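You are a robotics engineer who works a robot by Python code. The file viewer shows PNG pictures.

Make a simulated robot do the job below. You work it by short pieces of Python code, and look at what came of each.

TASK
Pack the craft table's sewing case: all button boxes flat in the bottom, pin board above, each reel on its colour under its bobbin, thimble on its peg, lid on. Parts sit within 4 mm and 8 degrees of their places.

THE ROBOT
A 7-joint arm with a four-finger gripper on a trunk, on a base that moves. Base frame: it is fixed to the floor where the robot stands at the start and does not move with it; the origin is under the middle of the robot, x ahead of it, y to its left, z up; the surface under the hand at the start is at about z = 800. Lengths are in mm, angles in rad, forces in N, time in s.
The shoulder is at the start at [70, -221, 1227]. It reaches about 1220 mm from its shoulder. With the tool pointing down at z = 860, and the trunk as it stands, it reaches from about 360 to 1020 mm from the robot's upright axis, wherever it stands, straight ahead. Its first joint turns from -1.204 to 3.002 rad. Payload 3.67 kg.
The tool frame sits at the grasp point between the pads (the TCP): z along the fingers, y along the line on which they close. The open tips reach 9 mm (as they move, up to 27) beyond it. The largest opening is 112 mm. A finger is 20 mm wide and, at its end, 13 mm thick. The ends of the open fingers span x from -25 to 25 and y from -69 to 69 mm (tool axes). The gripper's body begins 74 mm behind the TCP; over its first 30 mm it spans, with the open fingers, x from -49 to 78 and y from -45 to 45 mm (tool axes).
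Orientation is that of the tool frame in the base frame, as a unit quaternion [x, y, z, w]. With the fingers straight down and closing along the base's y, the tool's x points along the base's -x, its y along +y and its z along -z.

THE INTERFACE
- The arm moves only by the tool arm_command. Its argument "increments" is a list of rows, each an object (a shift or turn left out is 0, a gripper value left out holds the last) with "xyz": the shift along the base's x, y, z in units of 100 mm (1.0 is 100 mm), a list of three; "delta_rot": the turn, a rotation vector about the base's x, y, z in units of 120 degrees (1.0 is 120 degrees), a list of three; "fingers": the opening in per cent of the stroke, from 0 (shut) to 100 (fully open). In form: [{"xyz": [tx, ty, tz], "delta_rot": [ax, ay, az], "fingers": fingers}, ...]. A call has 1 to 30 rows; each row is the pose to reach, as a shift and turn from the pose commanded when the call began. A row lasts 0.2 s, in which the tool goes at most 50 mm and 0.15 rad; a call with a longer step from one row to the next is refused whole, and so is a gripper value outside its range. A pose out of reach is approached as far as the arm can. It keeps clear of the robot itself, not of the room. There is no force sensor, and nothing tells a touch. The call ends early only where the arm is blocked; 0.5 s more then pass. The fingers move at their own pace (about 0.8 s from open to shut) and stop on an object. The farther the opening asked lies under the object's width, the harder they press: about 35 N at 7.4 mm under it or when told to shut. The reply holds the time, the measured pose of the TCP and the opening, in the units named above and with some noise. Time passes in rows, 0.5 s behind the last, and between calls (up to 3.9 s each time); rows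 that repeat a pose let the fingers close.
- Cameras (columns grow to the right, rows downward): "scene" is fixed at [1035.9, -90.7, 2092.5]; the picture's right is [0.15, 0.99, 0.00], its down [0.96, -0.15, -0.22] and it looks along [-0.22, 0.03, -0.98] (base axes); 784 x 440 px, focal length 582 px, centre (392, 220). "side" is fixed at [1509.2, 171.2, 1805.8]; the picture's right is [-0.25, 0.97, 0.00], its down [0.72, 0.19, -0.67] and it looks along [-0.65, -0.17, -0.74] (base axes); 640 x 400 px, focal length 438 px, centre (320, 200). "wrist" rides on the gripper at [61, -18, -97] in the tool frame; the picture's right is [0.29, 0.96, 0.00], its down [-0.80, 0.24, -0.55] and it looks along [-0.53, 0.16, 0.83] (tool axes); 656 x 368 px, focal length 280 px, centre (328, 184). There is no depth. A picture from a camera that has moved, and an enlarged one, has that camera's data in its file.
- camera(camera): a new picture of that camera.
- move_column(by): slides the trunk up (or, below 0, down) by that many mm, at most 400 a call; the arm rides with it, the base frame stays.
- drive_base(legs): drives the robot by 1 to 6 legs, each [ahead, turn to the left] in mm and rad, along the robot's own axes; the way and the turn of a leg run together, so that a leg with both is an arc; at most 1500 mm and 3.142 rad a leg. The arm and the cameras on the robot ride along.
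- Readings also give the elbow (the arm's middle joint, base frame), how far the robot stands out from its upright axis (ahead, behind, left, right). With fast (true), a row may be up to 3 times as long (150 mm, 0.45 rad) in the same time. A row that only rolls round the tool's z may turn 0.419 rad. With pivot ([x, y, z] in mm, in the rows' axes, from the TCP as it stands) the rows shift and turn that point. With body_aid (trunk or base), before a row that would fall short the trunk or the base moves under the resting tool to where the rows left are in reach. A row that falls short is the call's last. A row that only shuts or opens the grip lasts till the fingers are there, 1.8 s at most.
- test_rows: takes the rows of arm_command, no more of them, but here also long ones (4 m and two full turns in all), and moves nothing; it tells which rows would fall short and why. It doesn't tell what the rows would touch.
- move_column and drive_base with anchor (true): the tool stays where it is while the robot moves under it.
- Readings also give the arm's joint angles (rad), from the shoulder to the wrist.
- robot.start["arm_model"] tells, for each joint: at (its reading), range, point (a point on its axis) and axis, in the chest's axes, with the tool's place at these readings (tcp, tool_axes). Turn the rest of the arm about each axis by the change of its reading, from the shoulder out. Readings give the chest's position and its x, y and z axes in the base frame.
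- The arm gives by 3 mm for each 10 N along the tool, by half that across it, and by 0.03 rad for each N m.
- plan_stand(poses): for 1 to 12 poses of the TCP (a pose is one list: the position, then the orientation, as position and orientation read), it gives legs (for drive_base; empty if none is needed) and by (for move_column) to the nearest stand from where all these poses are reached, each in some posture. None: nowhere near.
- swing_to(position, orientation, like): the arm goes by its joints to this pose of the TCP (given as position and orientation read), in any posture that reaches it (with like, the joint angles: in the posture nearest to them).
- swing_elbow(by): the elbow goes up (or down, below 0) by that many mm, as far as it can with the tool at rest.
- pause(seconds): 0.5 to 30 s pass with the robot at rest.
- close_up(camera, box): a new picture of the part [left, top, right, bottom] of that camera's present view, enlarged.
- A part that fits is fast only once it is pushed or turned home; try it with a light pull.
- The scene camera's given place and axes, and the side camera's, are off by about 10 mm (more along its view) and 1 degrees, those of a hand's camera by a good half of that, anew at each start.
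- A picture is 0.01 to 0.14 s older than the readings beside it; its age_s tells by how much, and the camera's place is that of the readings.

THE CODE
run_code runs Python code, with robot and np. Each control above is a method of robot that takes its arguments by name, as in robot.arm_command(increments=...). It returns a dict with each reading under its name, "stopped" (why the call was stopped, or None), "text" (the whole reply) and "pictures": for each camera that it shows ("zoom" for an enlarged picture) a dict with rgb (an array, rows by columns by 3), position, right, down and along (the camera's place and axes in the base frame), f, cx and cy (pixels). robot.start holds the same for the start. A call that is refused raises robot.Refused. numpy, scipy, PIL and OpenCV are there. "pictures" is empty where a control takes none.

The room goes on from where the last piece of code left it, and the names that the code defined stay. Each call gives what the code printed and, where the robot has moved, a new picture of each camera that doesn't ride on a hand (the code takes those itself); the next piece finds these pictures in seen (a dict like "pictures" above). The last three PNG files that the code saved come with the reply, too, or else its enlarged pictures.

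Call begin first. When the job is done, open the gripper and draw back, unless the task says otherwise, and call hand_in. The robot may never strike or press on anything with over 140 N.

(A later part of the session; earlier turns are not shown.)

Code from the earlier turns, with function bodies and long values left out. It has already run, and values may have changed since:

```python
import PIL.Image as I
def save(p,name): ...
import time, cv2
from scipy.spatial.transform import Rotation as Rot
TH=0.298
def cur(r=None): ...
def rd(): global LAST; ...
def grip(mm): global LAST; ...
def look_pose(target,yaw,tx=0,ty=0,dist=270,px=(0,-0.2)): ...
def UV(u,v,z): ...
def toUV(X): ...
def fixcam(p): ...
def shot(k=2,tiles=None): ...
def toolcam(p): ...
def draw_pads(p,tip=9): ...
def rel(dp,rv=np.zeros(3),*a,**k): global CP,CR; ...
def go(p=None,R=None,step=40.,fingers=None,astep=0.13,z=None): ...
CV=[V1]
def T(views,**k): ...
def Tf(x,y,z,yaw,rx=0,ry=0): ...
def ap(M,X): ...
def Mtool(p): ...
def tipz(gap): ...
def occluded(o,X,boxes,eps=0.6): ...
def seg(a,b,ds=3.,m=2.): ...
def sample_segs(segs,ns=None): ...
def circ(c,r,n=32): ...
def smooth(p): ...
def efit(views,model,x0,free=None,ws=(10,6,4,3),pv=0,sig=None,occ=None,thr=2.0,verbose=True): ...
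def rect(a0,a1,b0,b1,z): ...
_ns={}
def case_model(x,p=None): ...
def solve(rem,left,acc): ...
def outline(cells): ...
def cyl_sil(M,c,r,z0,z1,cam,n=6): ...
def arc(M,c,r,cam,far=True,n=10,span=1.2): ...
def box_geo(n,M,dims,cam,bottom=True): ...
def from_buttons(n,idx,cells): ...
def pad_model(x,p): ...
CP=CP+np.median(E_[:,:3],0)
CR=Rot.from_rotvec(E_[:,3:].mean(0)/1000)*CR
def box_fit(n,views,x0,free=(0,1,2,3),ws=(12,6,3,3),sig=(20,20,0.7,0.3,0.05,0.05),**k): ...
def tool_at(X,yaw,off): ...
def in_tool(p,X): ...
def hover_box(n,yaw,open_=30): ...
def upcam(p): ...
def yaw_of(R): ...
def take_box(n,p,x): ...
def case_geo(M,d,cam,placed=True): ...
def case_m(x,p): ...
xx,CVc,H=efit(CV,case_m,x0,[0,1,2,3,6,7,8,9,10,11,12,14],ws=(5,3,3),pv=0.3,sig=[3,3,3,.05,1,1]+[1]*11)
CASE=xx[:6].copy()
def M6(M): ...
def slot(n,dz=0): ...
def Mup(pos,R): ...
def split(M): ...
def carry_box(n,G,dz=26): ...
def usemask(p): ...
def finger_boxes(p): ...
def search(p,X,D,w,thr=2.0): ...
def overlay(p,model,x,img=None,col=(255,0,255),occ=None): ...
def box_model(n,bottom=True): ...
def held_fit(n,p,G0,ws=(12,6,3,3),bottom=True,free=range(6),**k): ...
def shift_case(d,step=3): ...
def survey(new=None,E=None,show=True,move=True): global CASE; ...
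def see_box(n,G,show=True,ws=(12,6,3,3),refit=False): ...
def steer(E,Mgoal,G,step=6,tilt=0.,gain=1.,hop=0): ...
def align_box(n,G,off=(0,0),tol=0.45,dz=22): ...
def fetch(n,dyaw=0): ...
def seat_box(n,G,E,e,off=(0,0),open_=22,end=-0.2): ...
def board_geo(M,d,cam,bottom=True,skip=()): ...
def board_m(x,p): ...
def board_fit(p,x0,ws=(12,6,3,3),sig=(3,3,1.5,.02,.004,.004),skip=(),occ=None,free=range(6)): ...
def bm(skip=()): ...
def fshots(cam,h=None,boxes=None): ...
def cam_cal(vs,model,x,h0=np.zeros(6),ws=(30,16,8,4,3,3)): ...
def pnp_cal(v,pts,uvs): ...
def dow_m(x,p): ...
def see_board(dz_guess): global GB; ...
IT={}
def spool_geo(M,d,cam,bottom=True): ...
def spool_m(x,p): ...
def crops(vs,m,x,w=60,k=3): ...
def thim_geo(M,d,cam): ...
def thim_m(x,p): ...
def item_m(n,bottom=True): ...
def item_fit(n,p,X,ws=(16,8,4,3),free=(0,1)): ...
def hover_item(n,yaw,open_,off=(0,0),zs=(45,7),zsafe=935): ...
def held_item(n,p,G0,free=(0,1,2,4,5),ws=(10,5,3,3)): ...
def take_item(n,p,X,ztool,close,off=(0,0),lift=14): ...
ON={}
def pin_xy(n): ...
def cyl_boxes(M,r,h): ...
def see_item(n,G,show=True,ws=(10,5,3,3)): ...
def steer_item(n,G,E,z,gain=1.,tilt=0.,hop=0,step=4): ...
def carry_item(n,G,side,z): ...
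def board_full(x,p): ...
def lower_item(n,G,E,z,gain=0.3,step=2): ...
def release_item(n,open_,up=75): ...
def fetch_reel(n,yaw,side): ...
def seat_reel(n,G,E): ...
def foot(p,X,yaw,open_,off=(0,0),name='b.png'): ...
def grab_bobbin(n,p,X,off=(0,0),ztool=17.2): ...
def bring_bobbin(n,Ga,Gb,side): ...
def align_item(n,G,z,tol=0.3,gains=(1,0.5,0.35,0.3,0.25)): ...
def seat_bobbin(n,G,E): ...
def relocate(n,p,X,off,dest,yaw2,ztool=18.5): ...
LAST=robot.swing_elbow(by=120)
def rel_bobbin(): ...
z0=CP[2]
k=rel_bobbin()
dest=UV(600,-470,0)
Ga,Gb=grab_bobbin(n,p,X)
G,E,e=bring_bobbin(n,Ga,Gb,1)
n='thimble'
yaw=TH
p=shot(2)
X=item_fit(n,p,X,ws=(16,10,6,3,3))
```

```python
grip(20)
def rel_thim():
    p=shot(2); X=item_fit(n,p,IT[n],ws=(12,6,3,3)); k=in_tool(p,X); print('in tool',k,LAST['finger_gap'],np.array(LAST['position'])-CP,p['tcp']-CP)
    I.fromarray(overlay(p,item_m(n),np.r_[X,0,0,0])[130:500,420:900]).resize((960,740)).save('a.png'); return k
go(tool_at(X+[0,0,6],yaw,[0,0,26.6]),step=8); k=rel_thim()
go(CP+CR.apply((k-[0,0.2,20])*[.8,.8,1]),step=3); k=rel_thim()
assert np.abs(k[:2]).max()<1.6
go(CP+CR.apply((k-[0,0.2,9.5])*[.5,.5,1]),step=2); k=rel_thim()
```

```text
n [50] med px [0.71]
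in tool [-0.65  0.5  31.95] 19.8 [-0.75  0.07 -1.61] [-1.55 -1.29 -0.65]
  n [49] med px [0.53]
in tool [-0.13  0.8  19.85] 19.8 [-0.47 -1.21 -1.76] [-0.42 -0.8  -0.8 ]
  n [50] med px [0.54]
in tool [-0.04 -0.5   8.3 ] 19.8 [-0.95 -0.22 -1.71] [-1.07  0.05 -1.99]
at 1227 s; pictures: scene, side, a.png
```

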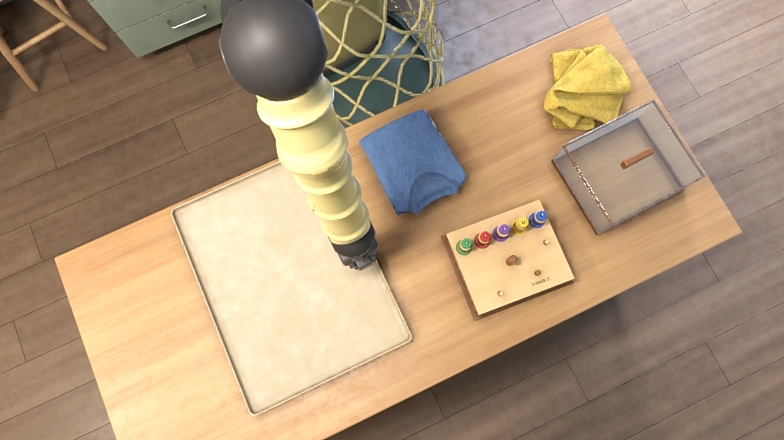

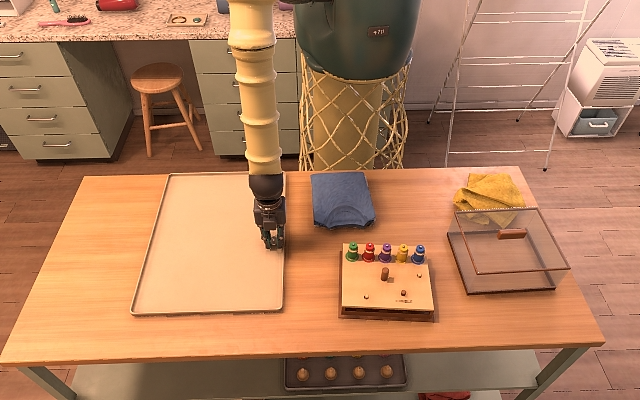

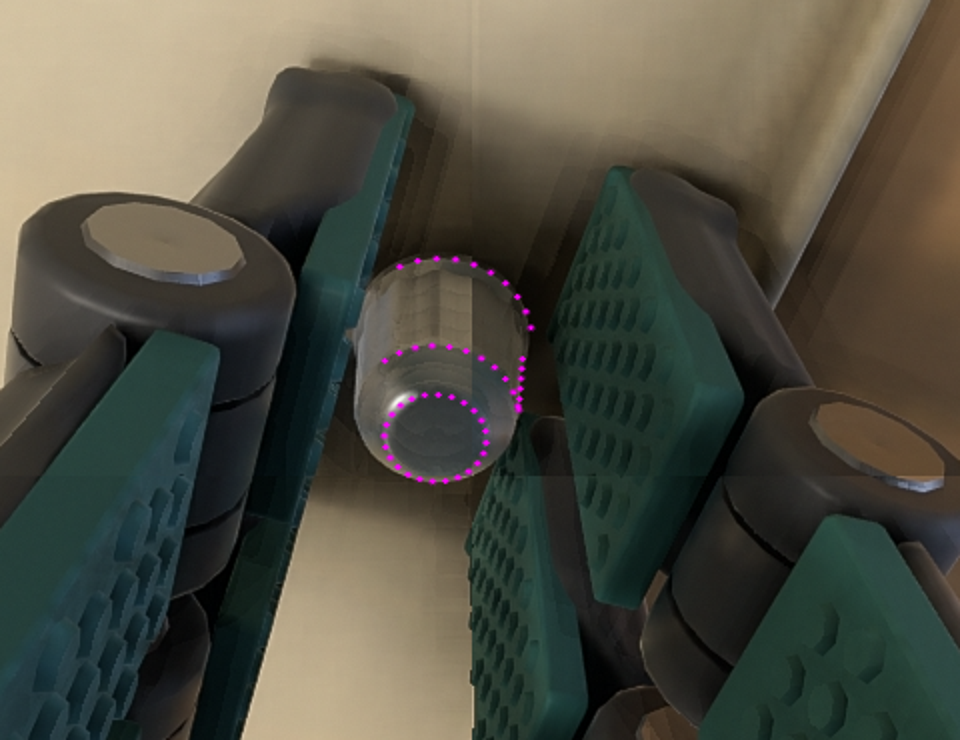

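```python
print(grip(7)); rd(); go(CP+[0,0,25],step=5)
p=shot(2); G0=np.array([0.1,-0.25,-8.6,0,0,0])
Ga,t=held_item(n,p,G0); print('free ',Ga[:3],np.round(Ga[4:]*1000,1),LAST['finger_gap'])
Gb,t=held_item(n,p,G0,free=(1,2)); print('fixed',Gb[:3])
I.fromarray(overlay(t,item_m(n),Gb)[150:560,400:900]).resize((1000,820)).save('b.png')
```

```text
15.8
  n [36] med px [0.37]
free  [ 0.08 -0.13 -8.09] [ -7.3 -14.8] 15.8
  n [36] med px [0.83]
fixed [ 0.1  -0.16 -8.04]
at 1231 s; pictures: scene, side, b.png
```

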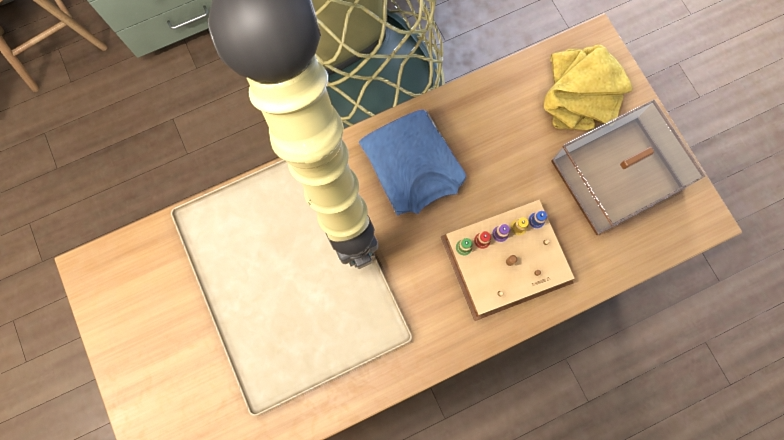

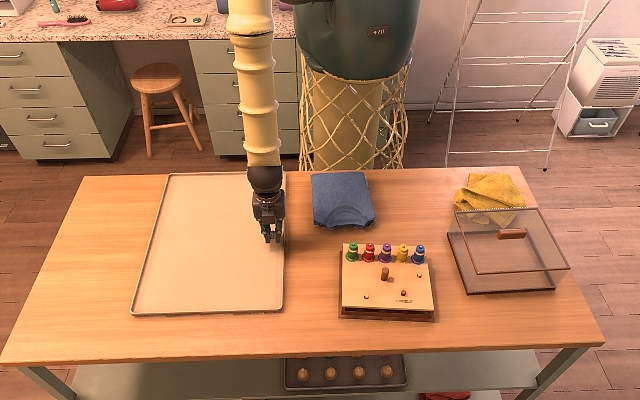

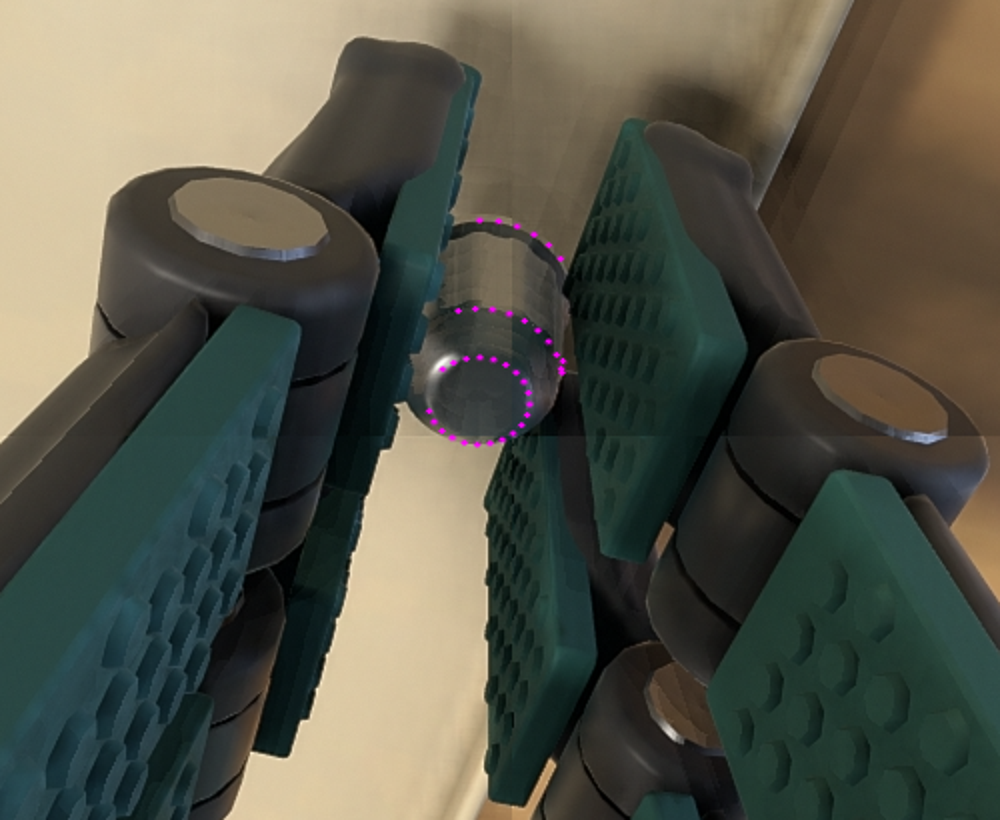

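```python
G=Gb.copy(); go(z=900,step=20); carry_item(n,G,1,24); E,e=align_item(n,G,17,tol=0.35); print(LAST['joint angles'])
```

```text
n [38] med px [0.63]
  n [239] med px [0.21]
slip [-0.    0.06] | board seen [-1.05  1.1   1.24] [-2.3  0.9  0.7] | bottom-pin [-1.16 -1.01 22.07] [-1.2 -4.3]
  n [37] med px [0.6]
  n [252] med px [0.25]
slip [0.1  0.03] | board seen [-0.54  0.25 -0.43] [-2.6  0.2  2.1] | bottom-pin [ 0.7   0.34 16.3 ] [-1.4 -6. ]
  n [38] med px [0.57]
  n [249] med px [0.26]
slip [0.06 0.03] | board seen [0.37 0.4  2.07] [-2.3  0.4  1.6] | bottom-pin [ 0.42  0.36 17.73] [2.1 2.4]
  n [37] med px [0.65]
  n [246] med px [0.24]
slip [0.1  0.02] | board seen [0.35 0.23 2.04] [-2.2  0.4  1.5] | bottom-pin [ 0.31  0.14 17.54] [2.  2.5]
[1.92, 0.072, 0.394, 1.267, -0.576, -0.773, -0.846]
at 1252 s; pictures: scene, side, a.png
```

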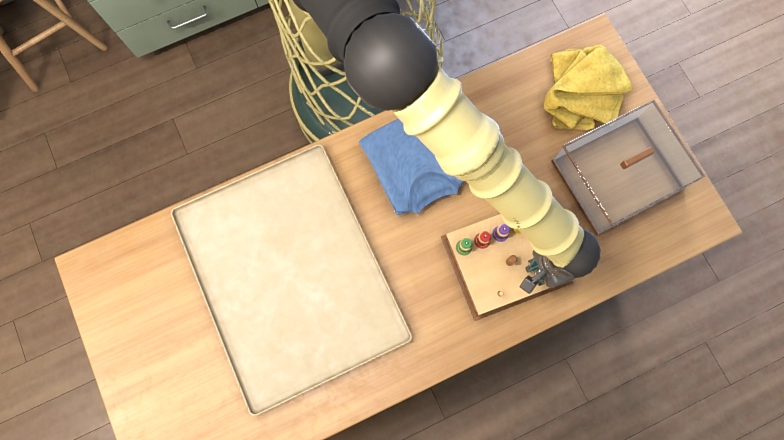

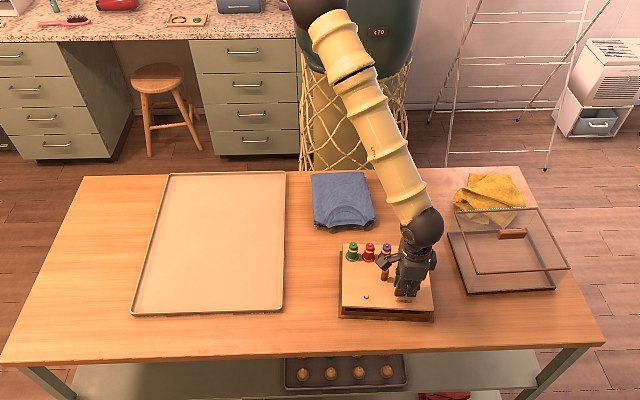

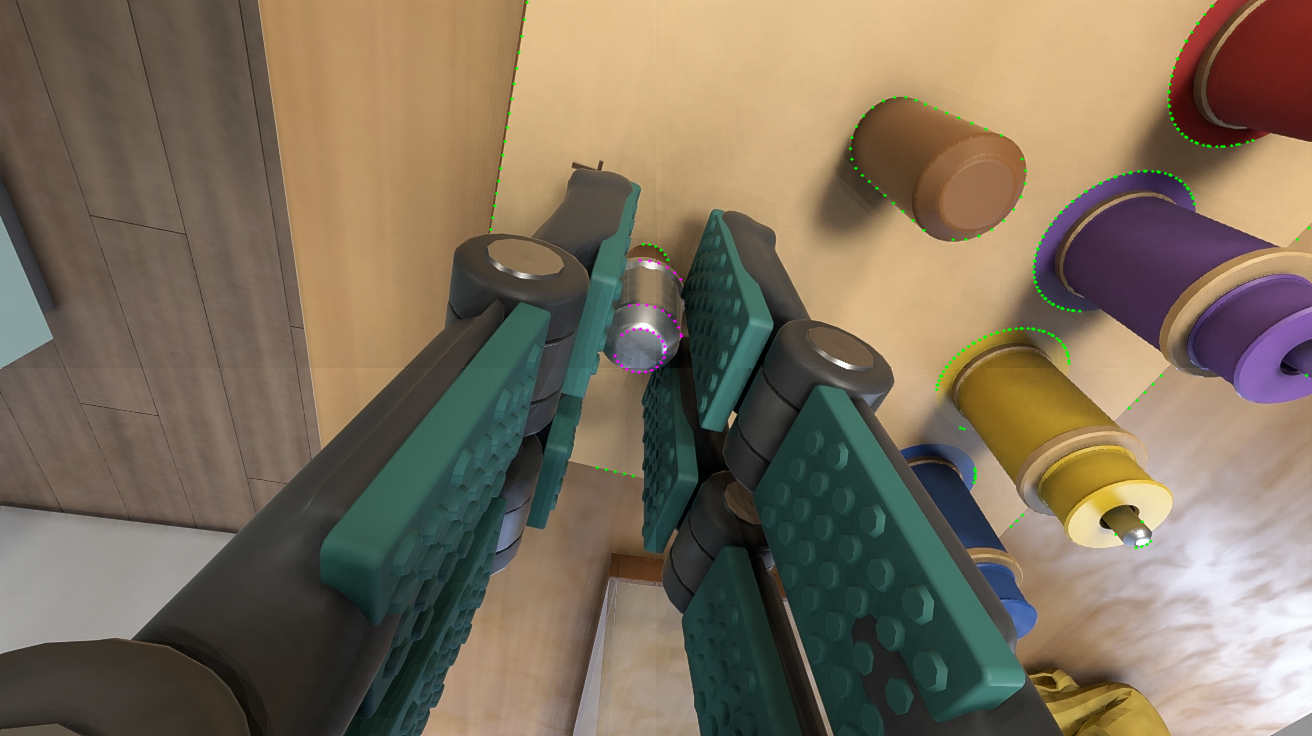

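```python
for z in (9,3.5,0.3): E,e=lower_item(n,G,E,z,gain=0.3,step=1.3)
release_item(n,26,90); ON[n]=22.5
save(fshots('side',boxes=[[335,240,442,322]])[0],'b.png')
```

```text
n [37] med px [0.63]
  n [253] med px [0.29]
slip [0.05 0.08] | board seen [-0.38 -0.17  0.49] [-0.1 -0.2  2.1] | bottom-pin [-0.06  0.43  8.78] [2.5 3.1]
  n [38] med px [0.62]
  n [255] med px [0.28]
slip [0.02 0.08] | board seen [-0.27  0.74 -0.29] [-1.9  0.2  2. ] | bottom-pin [ 0.21 -0.12  3.19] [2.9 3.4]
  n [37] med px [0.51]
  n [252] med px [0.31]
slip [0.07 0.08] | board seen [-0.43  0.62  1.07] [0.5 0.2 2.2] | bottom-pin [0.26 0.21 0.47] [1.9 2.3]
open 26.3
at 1264 s; pictures: scene, side, a.png, b.png
```

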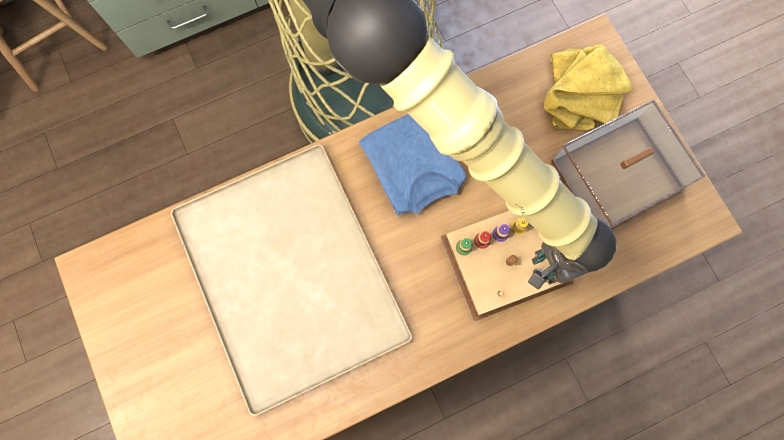

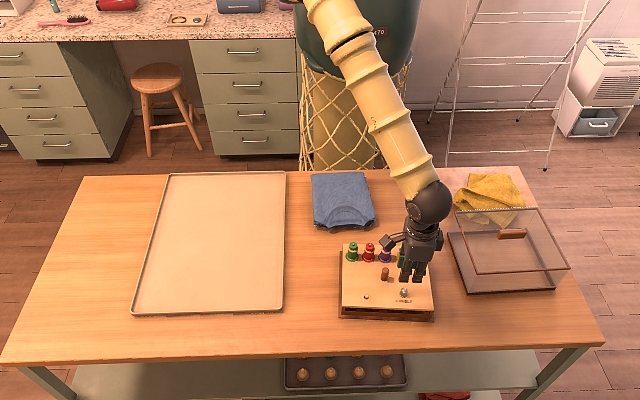

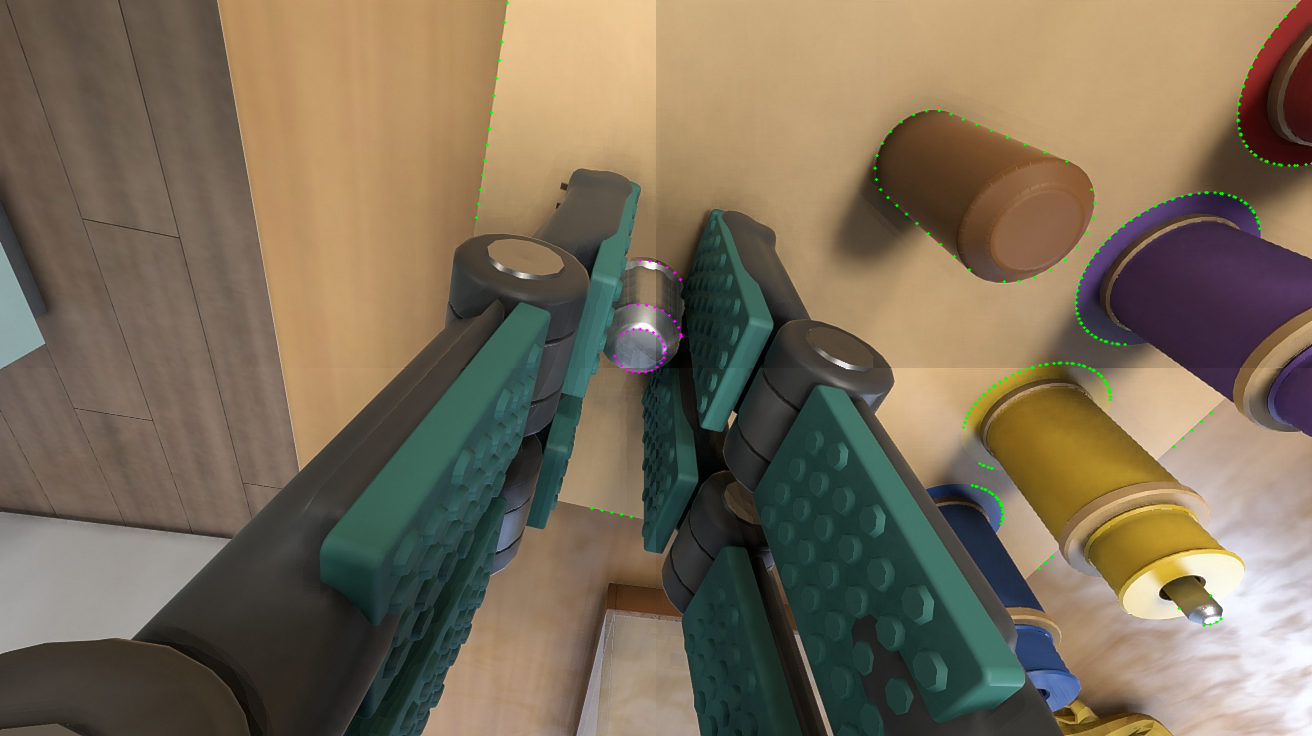

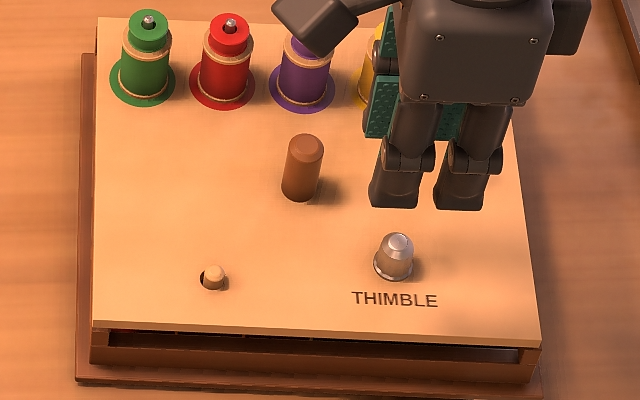

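```python
go(z=1020); KV=[]
for yaw,ty,dist,px,off in [(CASE[3]-0.288,0.0,330,(0,0.05),0),(CASE[3]+1.3,0.0,330,(0,0.05),0),(CASE[3]-1.86,0.0,330,(0,0.05),0)]:
    p_,R=look_pose(ap(Tf(*CASE),[0,0,41]),yaw,0,ty,dist,px); print(toUV(p_)); assert p_[2]>1000
    go(p_,R,fingers=100); KV.append(shot(2))
LV=[]; tgl=UV(768,287,860)
go(z=1080)
for yaw,ty,dist,px in [(TH-0.288,0.05,400,(0,-0.1)),(TH+1.2,0.0,400,(0,-0.05))]:
    p_,R=look_pose(tgl,yaw,0,ty,dist,px); print(toUV(p_)); assert p_[2]>1050
    print(go(p_,R),LAST['joint angles']); LV.append(shot(2))
save(KV[1],'a.png'); save(LV[0],'b.png'); save(LV[1],'c.png')
```

```text
[ 743.43  -70.67 1016.09]
[ 868.52 -213.34 1016.09]
[ 886.11   52.12 1016.09]
[ 656.38  282.22 1121.86]
[  288.91  -167.     -42.56   -45.7    -33.14 -1841.33] [1.587, 0.393, 1.566, 1.41, -1.557, -1.571, -3.007]
[ 757.46  145.97 1106.46]
[ 151.28  -67.53  -27.06    2.02   -2.17 2953.4 ] [1.569, 0.393, 1.632, 1.41, -1.583, -1.628, -3.009]
at 1286 s; pictures: scene, side, a.png, b.png, c.png
```

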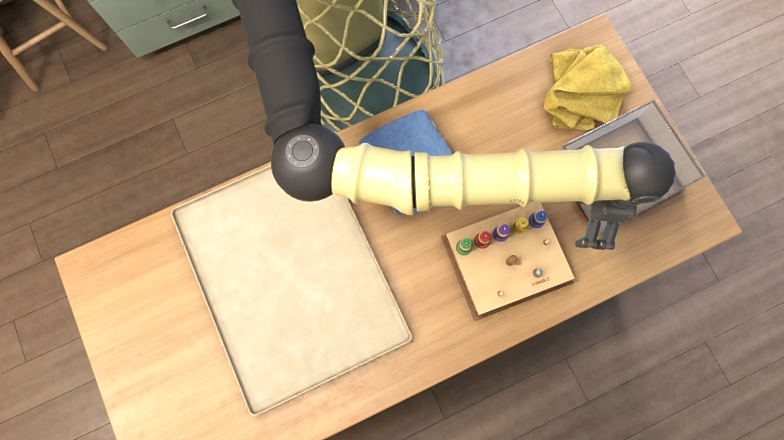

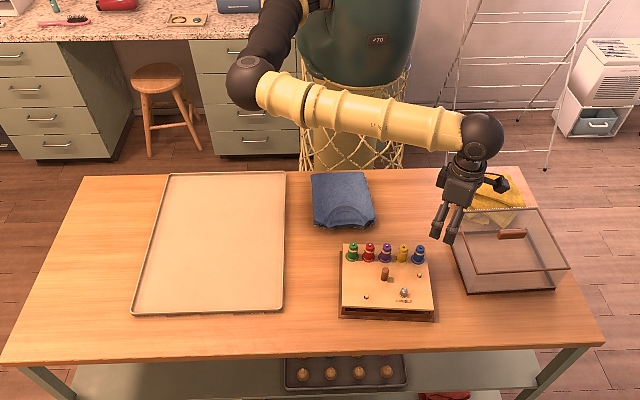

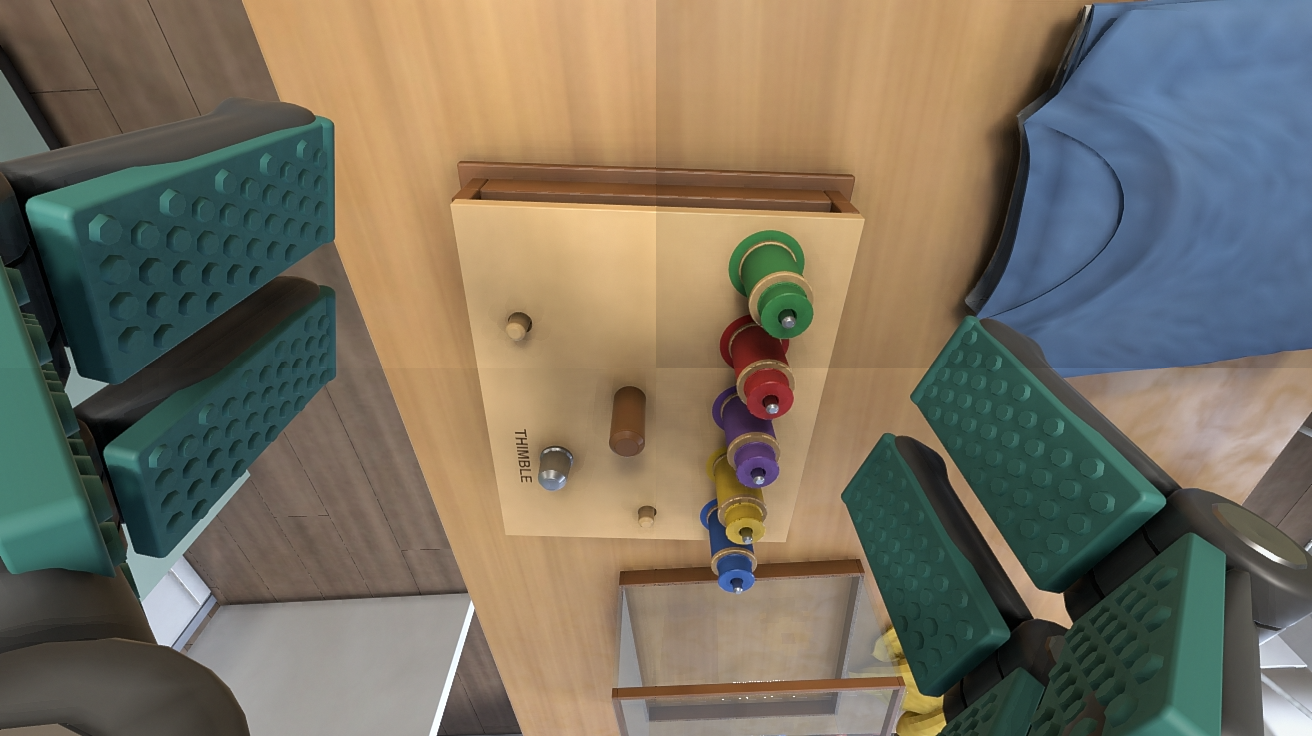

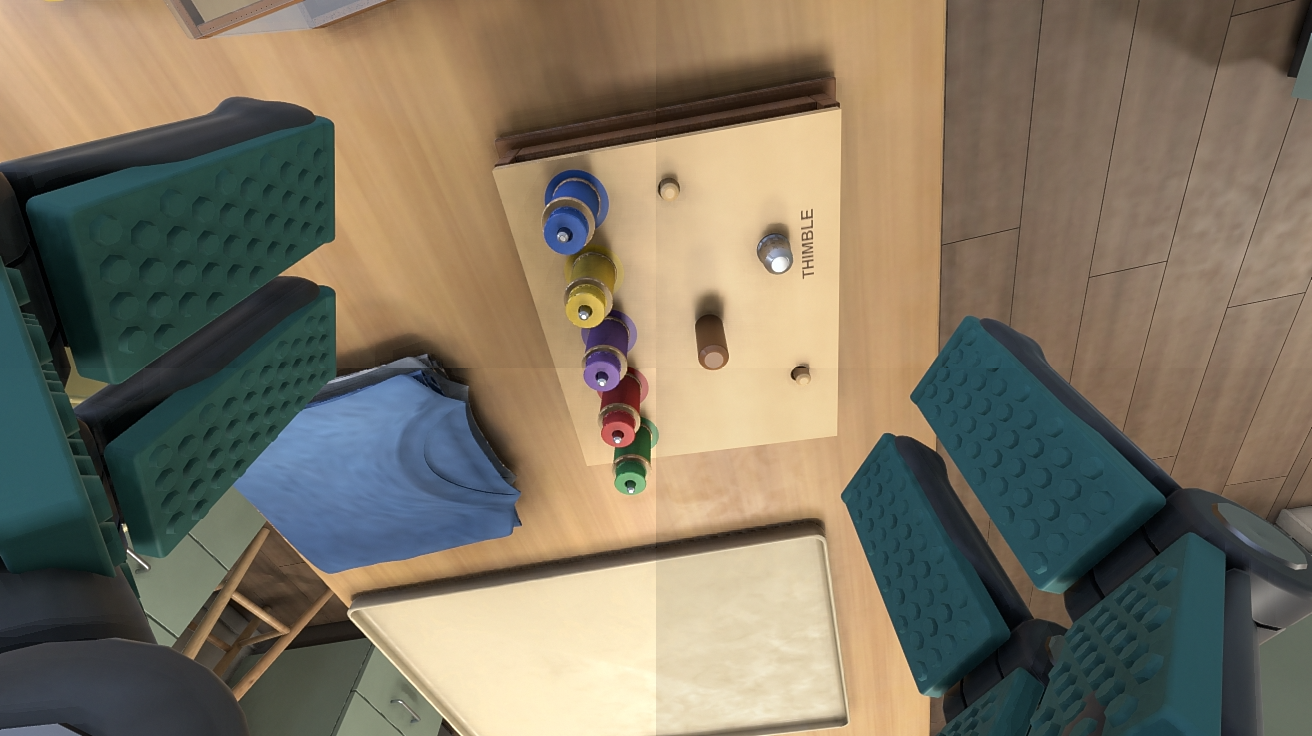

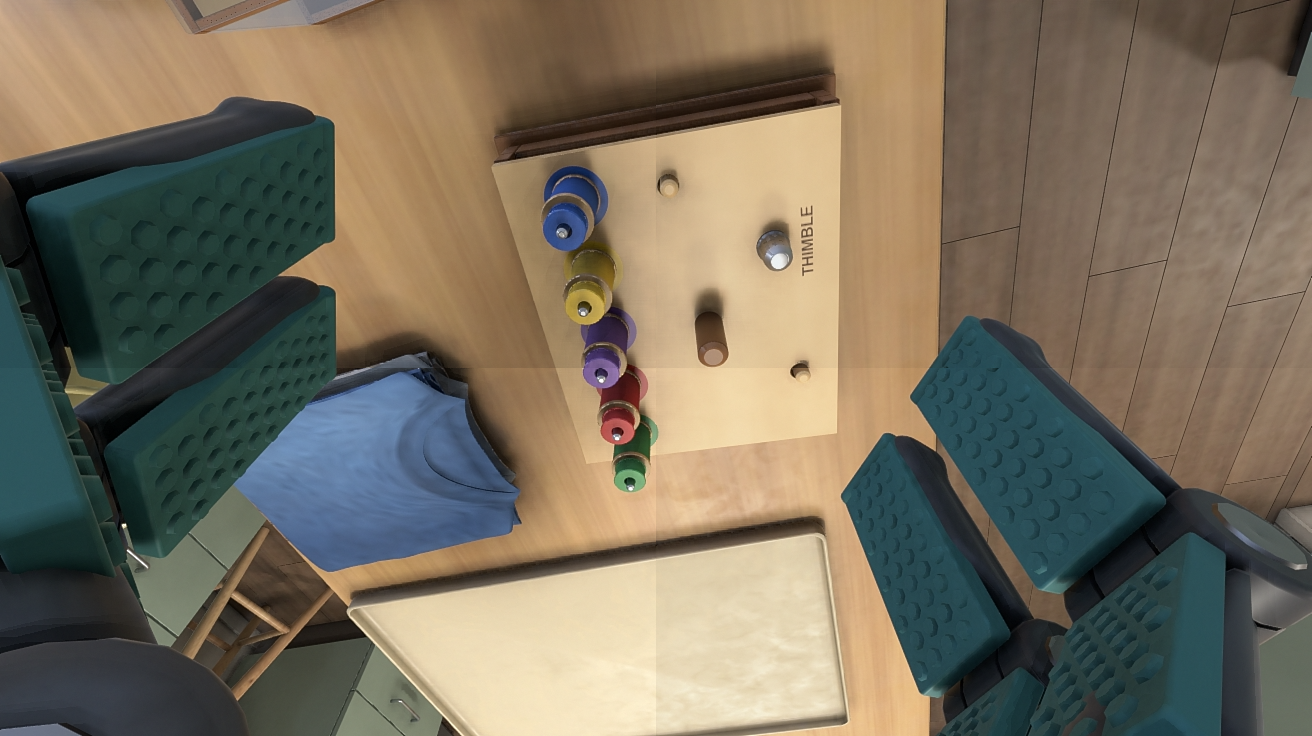

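```python
print(LAST['text'])
CP,CR=rd(); print(CP,yaw_of(CR))
_go=go
def go(*a,**k):
    global CP,CR
    e=_go(*a,**k)
    if np.linalg.norm(e[:3])>9 or np.linalg.norm(e[3:])>40:
        print('SHORT',e,LAST['text']); CP,CR=cur(); raise RuntimeError('short')
    return e
for y in (3.4,2.3,1.2,TH):
    print(go(R=y),LAST['joint angles'],LAST['elbow'])
LAST=robot.swing_elbow(by=250); print(LAST['elbow'],LAST['joint angles'],np.array(LAST['position'])-CP)
```

```text
clock: 1286.0
position: [832.5, 294.4, 1079.4]
orientation: [0.793, 0.609, 0.0, -0.001]
finger_gap: 112.3
joint angles: [1.569, 0.393, 1.632, 1.41, -1.583, -1.628, -3.009]
elbow: [735.8, -179.2, 1272.5]
trunk travel left (down, up): [-720.0, 120.0]
robot x, y, heading: [59.0, -57.0, 0.429]
stands out: [922.0, 280.0, 300.0, 471.0]
chest position: [61.4, -56.2, 1271.6]
chest axes: [[0.9108, 0.4127, -0.0002], [-0.4127, 0.9108, 0.0001], [0.0002, 0.0, 1.0]]
[ 832.7  294.3 1079.3] -1.831787829698344
[ 1.   -1.6  -0.4  -5.95 -0.77  0.22] [1.628, 0.393, 1.539, 1.408, -1.518, -1.576, -1.96] [733.3, -177.0, 1300.0]
[ 0.9  -2.1   0.3  -2.02  5.29  2.91] [1.696, 0.389, 1.431, 1.408, -1.436, -1.504, -0.873] [729.6, -175.2, 1330.5]
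[ 0.5  -2.1   0.   -0.09  7.21  3.75] [1.731, 0.384, 1.382, 1.408, -1.395, -1.471, 0.222] [728.8, -174.3, 1343.3]
[ 0.6  -2.1  -0.1   3.36  4.55  1.07] [1.766, 0.38, 1.33, 1.414, -1.36, -1.429, 1.124] [725.8, -172.7, 1356.1]
[563.3, 4.2, 1576.6] [2.278, -0.119, 0.295, 1.414, -0.183, -0.873, 0.527] [-0.8 -1.8 -1.6]
at 1302 s; pictures: scene, side
```

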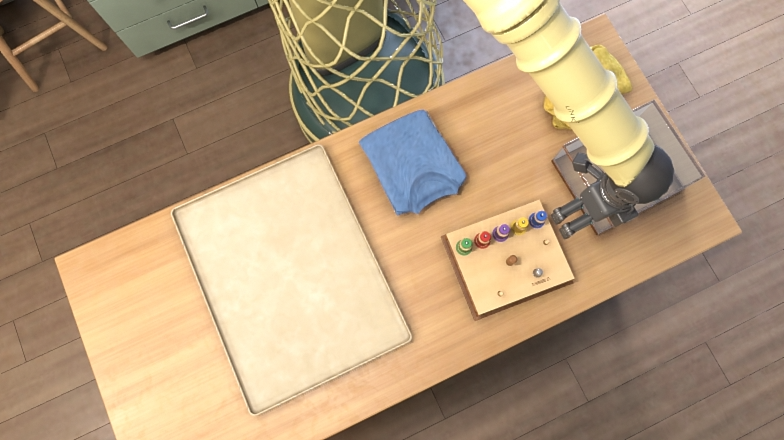

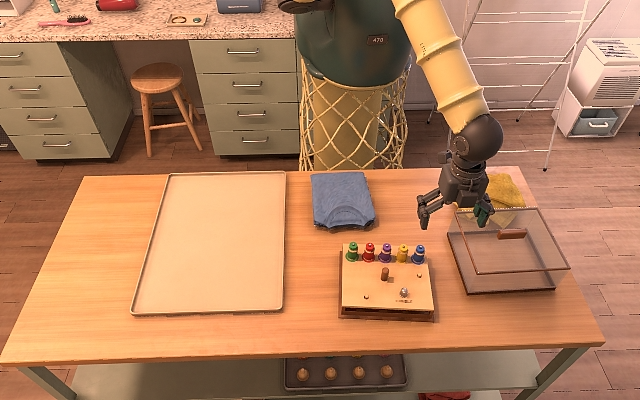

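```python
CP=CP+[0.3,-1.8,-0.3]; CR=Rot.from_rotvec([0,0.003,0.001])*CR
LV=[]
for yaw,ty,dist,px in [(TH-0.288,0.05,400,(0,-0.1)),(TH+1.2,0.0,400,(0,-0.05)),(TH+0.3,0.25,380,(0,-0.1))]:
    p_,R=look_pose(tgl,yaw,0,ty,dist,px); print(toUV(p_)); assert p_[2]>1050
    print(go(p_,R),LAST['joint angles']); LV.append(shot(2))
for v,nm in zip(LV,'abc'): save(v,nm+'.png')
```

```text
[ 656.38  282.22 1121.86]
[-0.29 -1.3  -0.76  2.27 -4.   -0.06] [2.377, -0.272, 0.744, 1.529, -0.368, -0.918, 1.375]
[ 757.46  145.97 1106.46]
[ 0.58  0.07 -1.16 -3.98  7.22  0.64] [2.175, 0.08, 0.867, 1.578, -0.857, -1.047, -0.003]
[ 732.83  240.98 1118.3 ]
[-1.37 -0.52 -0.1   3.86 -1.14 -0.73] [2.15, -0.155, 0.806, 1.286, -0.476, -1.267, 0.721]
at 1313 s; pictures: scene, side, a.png, b.png, c.png
```

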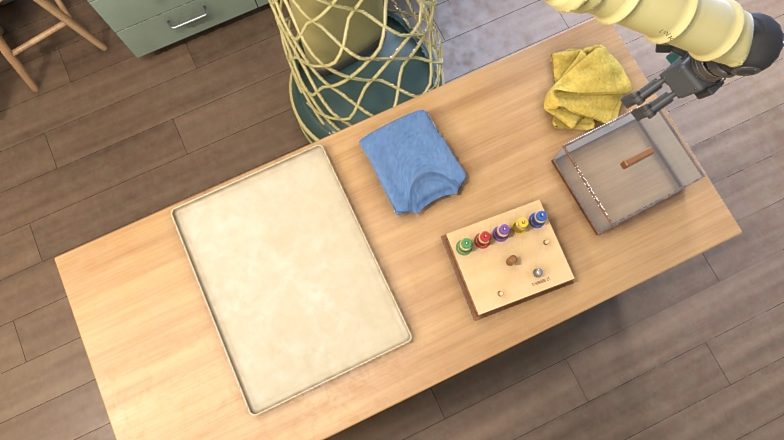

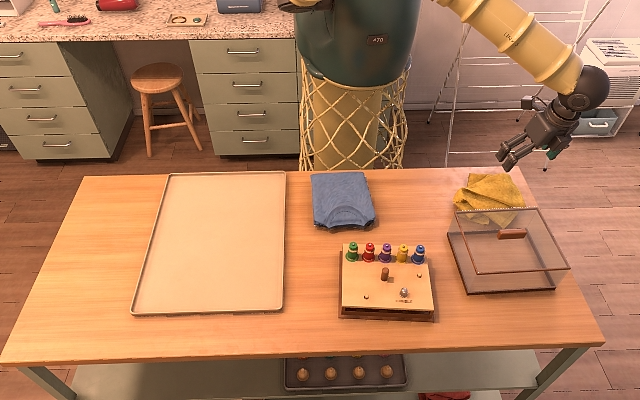

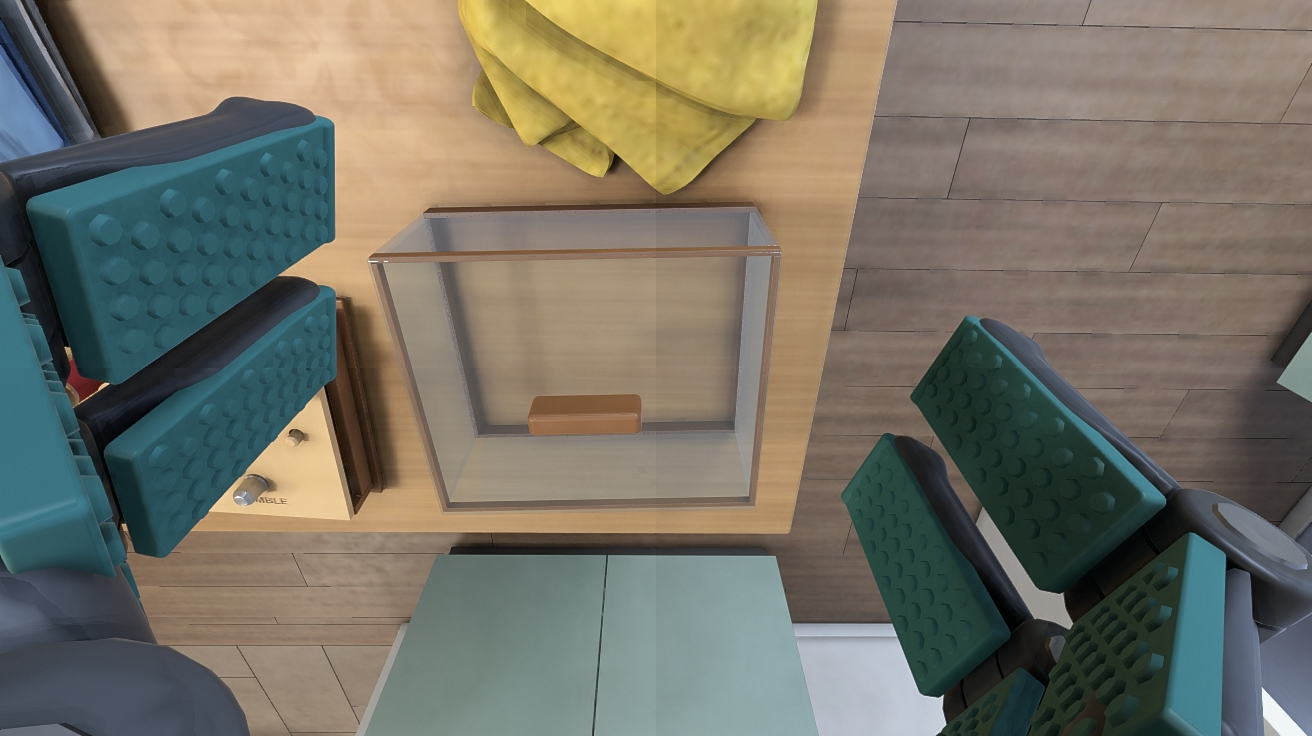

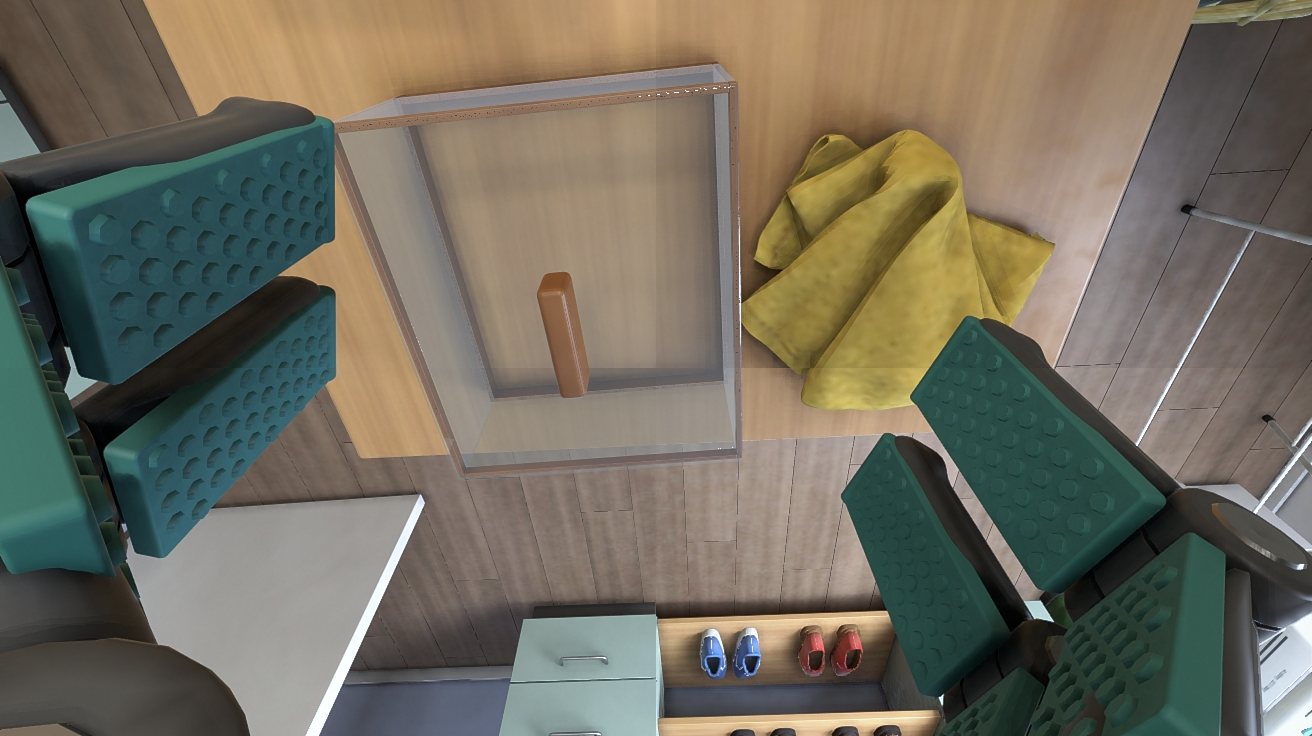

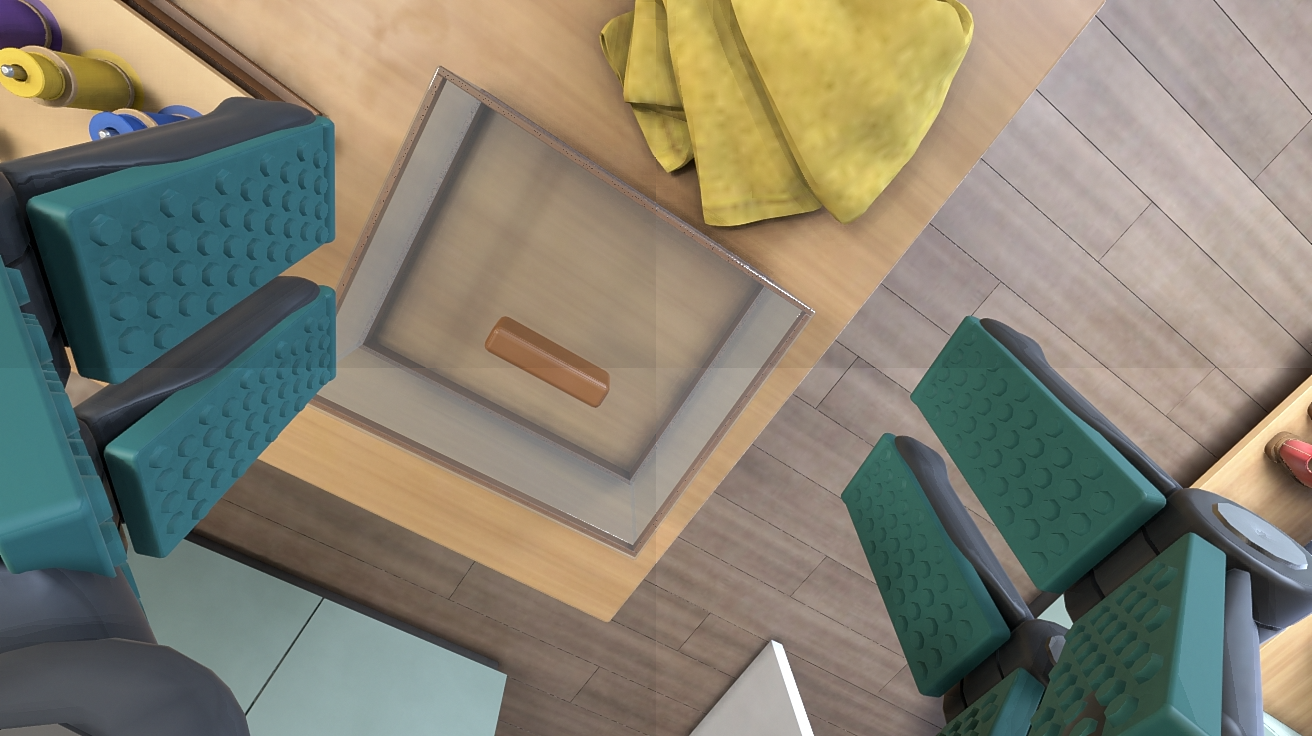

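```python
T(LV,topNL=[(0,368,261),(1,738,86),(2,440,66)],topNR=[(0,781,251),(1,742,457),(2,815,312)],topFR=[(0,755,505),(1,465,477),(2,636,556)],topFL=[(0,443,511),(1,334,127)],
 botNL=[(0,429,208),(1,718,62)],inFR=[(0,736,431),(1,495,399),(2,632,479)],
 hNL=[(0,529,414),(1,568,290),(2,489,337)],hFR=[(0,639,432),(1,561,397),(2,599,406)])
save(robot.close_up(camera='side',box=[440,225,547,300])['pictures']['zoom'],'a.png')
save(robot.close_up(camera='side',box=[440,262,500,300])['pictures']['zoom'],'b.png')
I.fromarray(np.vstack([cv2.resize(CV[1]['rgb'][220:350,1020:1312],None,fx=4,fy=4,interpolation=cv2.INTER_CUBIC),cv2.resize(CV[0]['rgb'][80:210,1020:1312],None,fx=4,fy=4,interpolation=cv2.INTER_CUBIC)])).save('c.png')
```

```text
topNL [715.79 126.78 905.15] 1.4
topNR [708.64 359.43 900.8 ] 1.7
topFR [904.87 365.   902.32] 2.1
topFL [908.44 133.02 904.32] 3.2
botNL [715.18 125.9  799.66] 0.6
inFR [903.11 362.57 813.07] 2.0
hNL [806.89 211.77 929.09] 9.0
hFR [817.05 279.51 928.49] 2.1
at 1313 s; pictures: a.png, b.png, c.png
```

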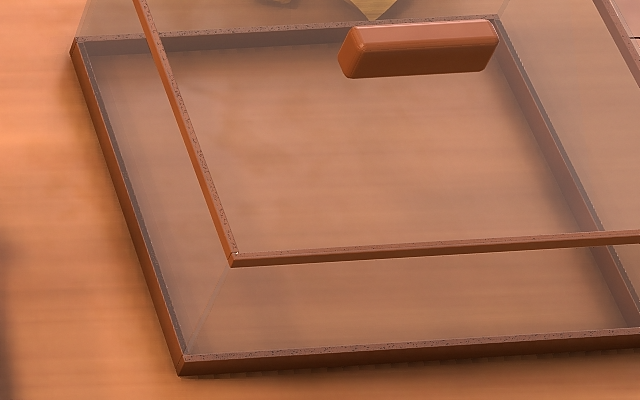

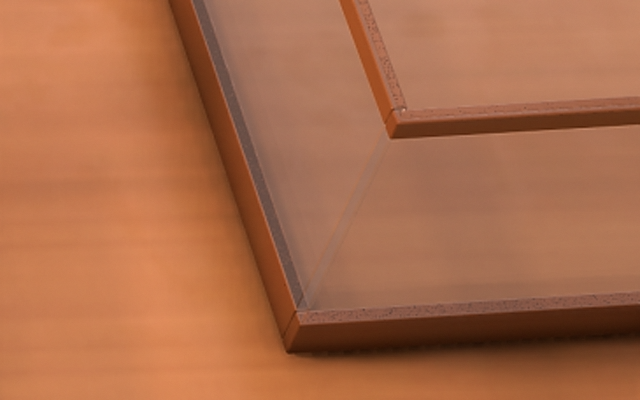

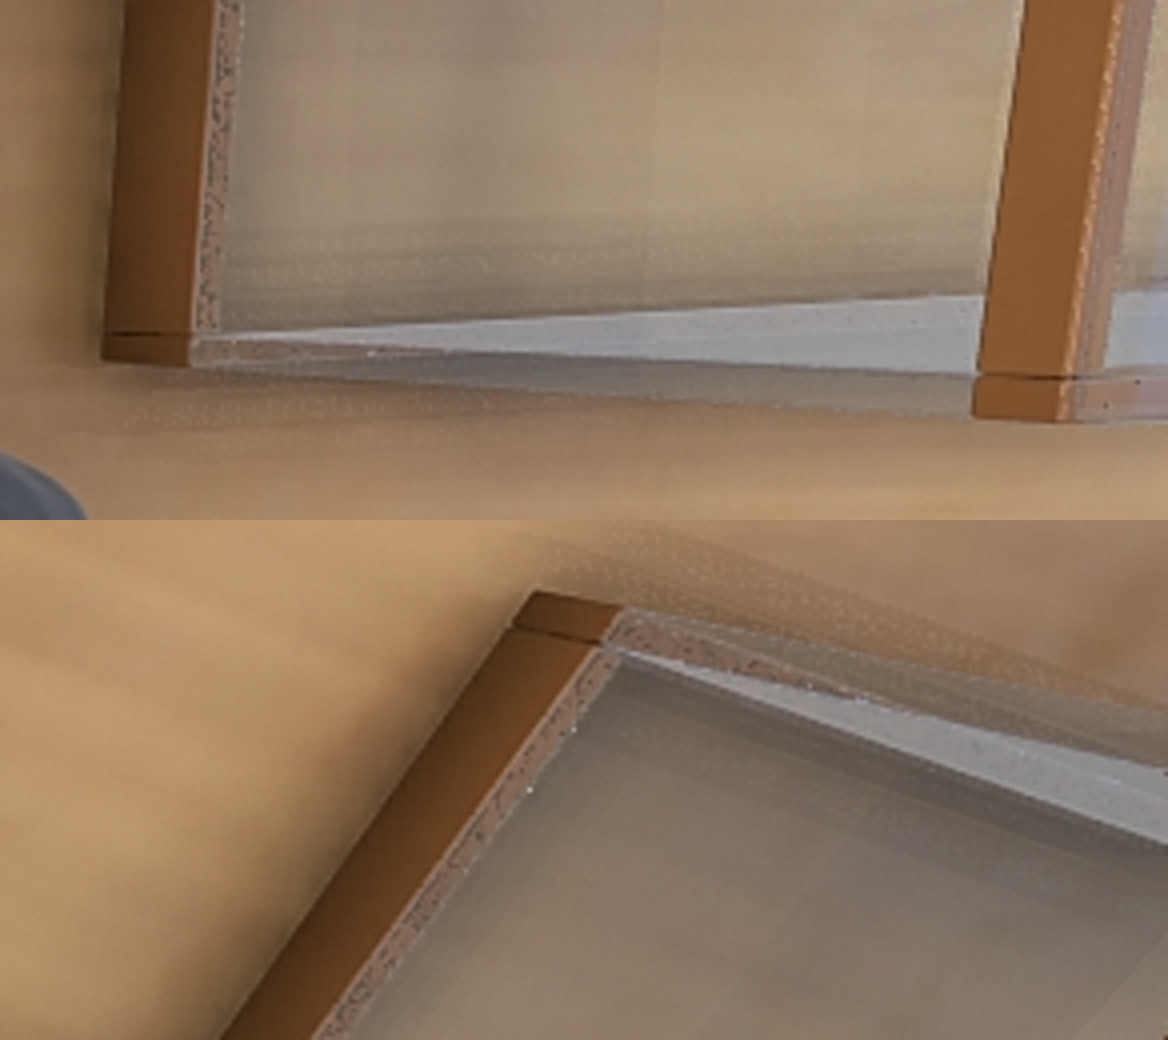

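```python
LDn='A Bh t H hb ht ha hbb hh'.split()
def lid_geo(M,d,cam):
    A,Bh,t,H,hb,ht,ha,hbb,hh=d
    o=ap(np.linalg.inv(M),cam); S=[];B=[];W=[]
    for z0,z1 in ((0,hb),(H-ht,H)):
        S+=rect(-A,A,-Bh,Bh,z0)+rect(-A,A,-Bh,Bh,z1)+rect(-A+t,A-t,-Bh+t,Bh-t,z1)+rect(-A+t,A-t,-Bh+t,Bh-t,z0)
        for s in (-1,1):
            a=sorted([s*A,s*(A-t)]);b=sorted([s*Bh,s*(Bh-t)])
            B+=[(M,[a[0],-Bh,z0],[a[1],Bh,z1]),(M,[-A,b[0],z0],[A,b[1],z1])]
    B.append((M,[-ha,-hbb,H],[ha,hbb,H+hh]))
    X,D,_ns['lid']=sample_segs(S,_ns.get('lid',[40]*len(S)))
    return ap(M,X),D@M[:3,:3].T,B
def lid_m(x,p): return lid_geo(Tf(*x[:6]),x[6:],p['position'])
c=UV(809.5,246,799.5)
xl=list(c)+[TH+0.026,0,0]+[98.2,116,3.5,104,14,7,9,36,25]
for i,nm in ((0,'a'),(2,'b')): I.fromarray(overlay(LV[i],lid_m,xl)[30:580,300:850]).resize((1100,1100)).save(nm+'.png')
VS=LV+[CVc[0],CVc[1],CVc[2],KV[1]]
xl2,VSc,H=efit(VS,lid_m,xl,[0,1,2,3,6,7,8,9,10,11],ws=(4,3,2,1.5,1.5),pv=0.4,sig=[3,3,1,.05,1,1]+[2]*9)
print(toUV(xl2[:3]),xl2[3]-TH,dict(zip(LDn,np.round(xl2[6:],2).tolist()))); print(H)
for i,nm in ((0,'a'),(1,'b'),(2,'c')): I.fromarray(overlay(VSc[i],lid_m,xl2)[30:580,300:850]).resize((1100,1100)).save(nm+'.png')
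```

```text
n [818, 874, 826, 95, 99, 348, 536] med px [0.14, 0.2, 0.15, 0.17, 0.22, 0.36, 0.19]
[809.93 245.31 799.91] 0.030386132033524194 {'A': 99.61, 'Bh': 116.6, 't': 3.8, 'H': 101.99, 'hb': 13.18, 'ht': 6.2, 'ha': 9.0, 'hbb': 36.0, 'hh': 25.0}
[[ -1.09  -1.69   0.31   0.05  -1.65  -0.42]
 [ -0.55  -1.17   0.58   1.6    0.27   0.07]
 [  1.07  -2.02   0.94   1.07  -0.8    0.22]
 [ -0.82   8.16   2.76  -4.69  -0.53   0.25]
 [ -0.32  -0.19  -0.44  -0.62   2.75   1.55]
 [-10.59   9.64  -3.4   -3.85   0.43  10.4 ]
 [  0.21   1.22   1.02   1.15   1.73  -0.39]]
at 1313 s; pictures: a.png, b.png, c.png
```

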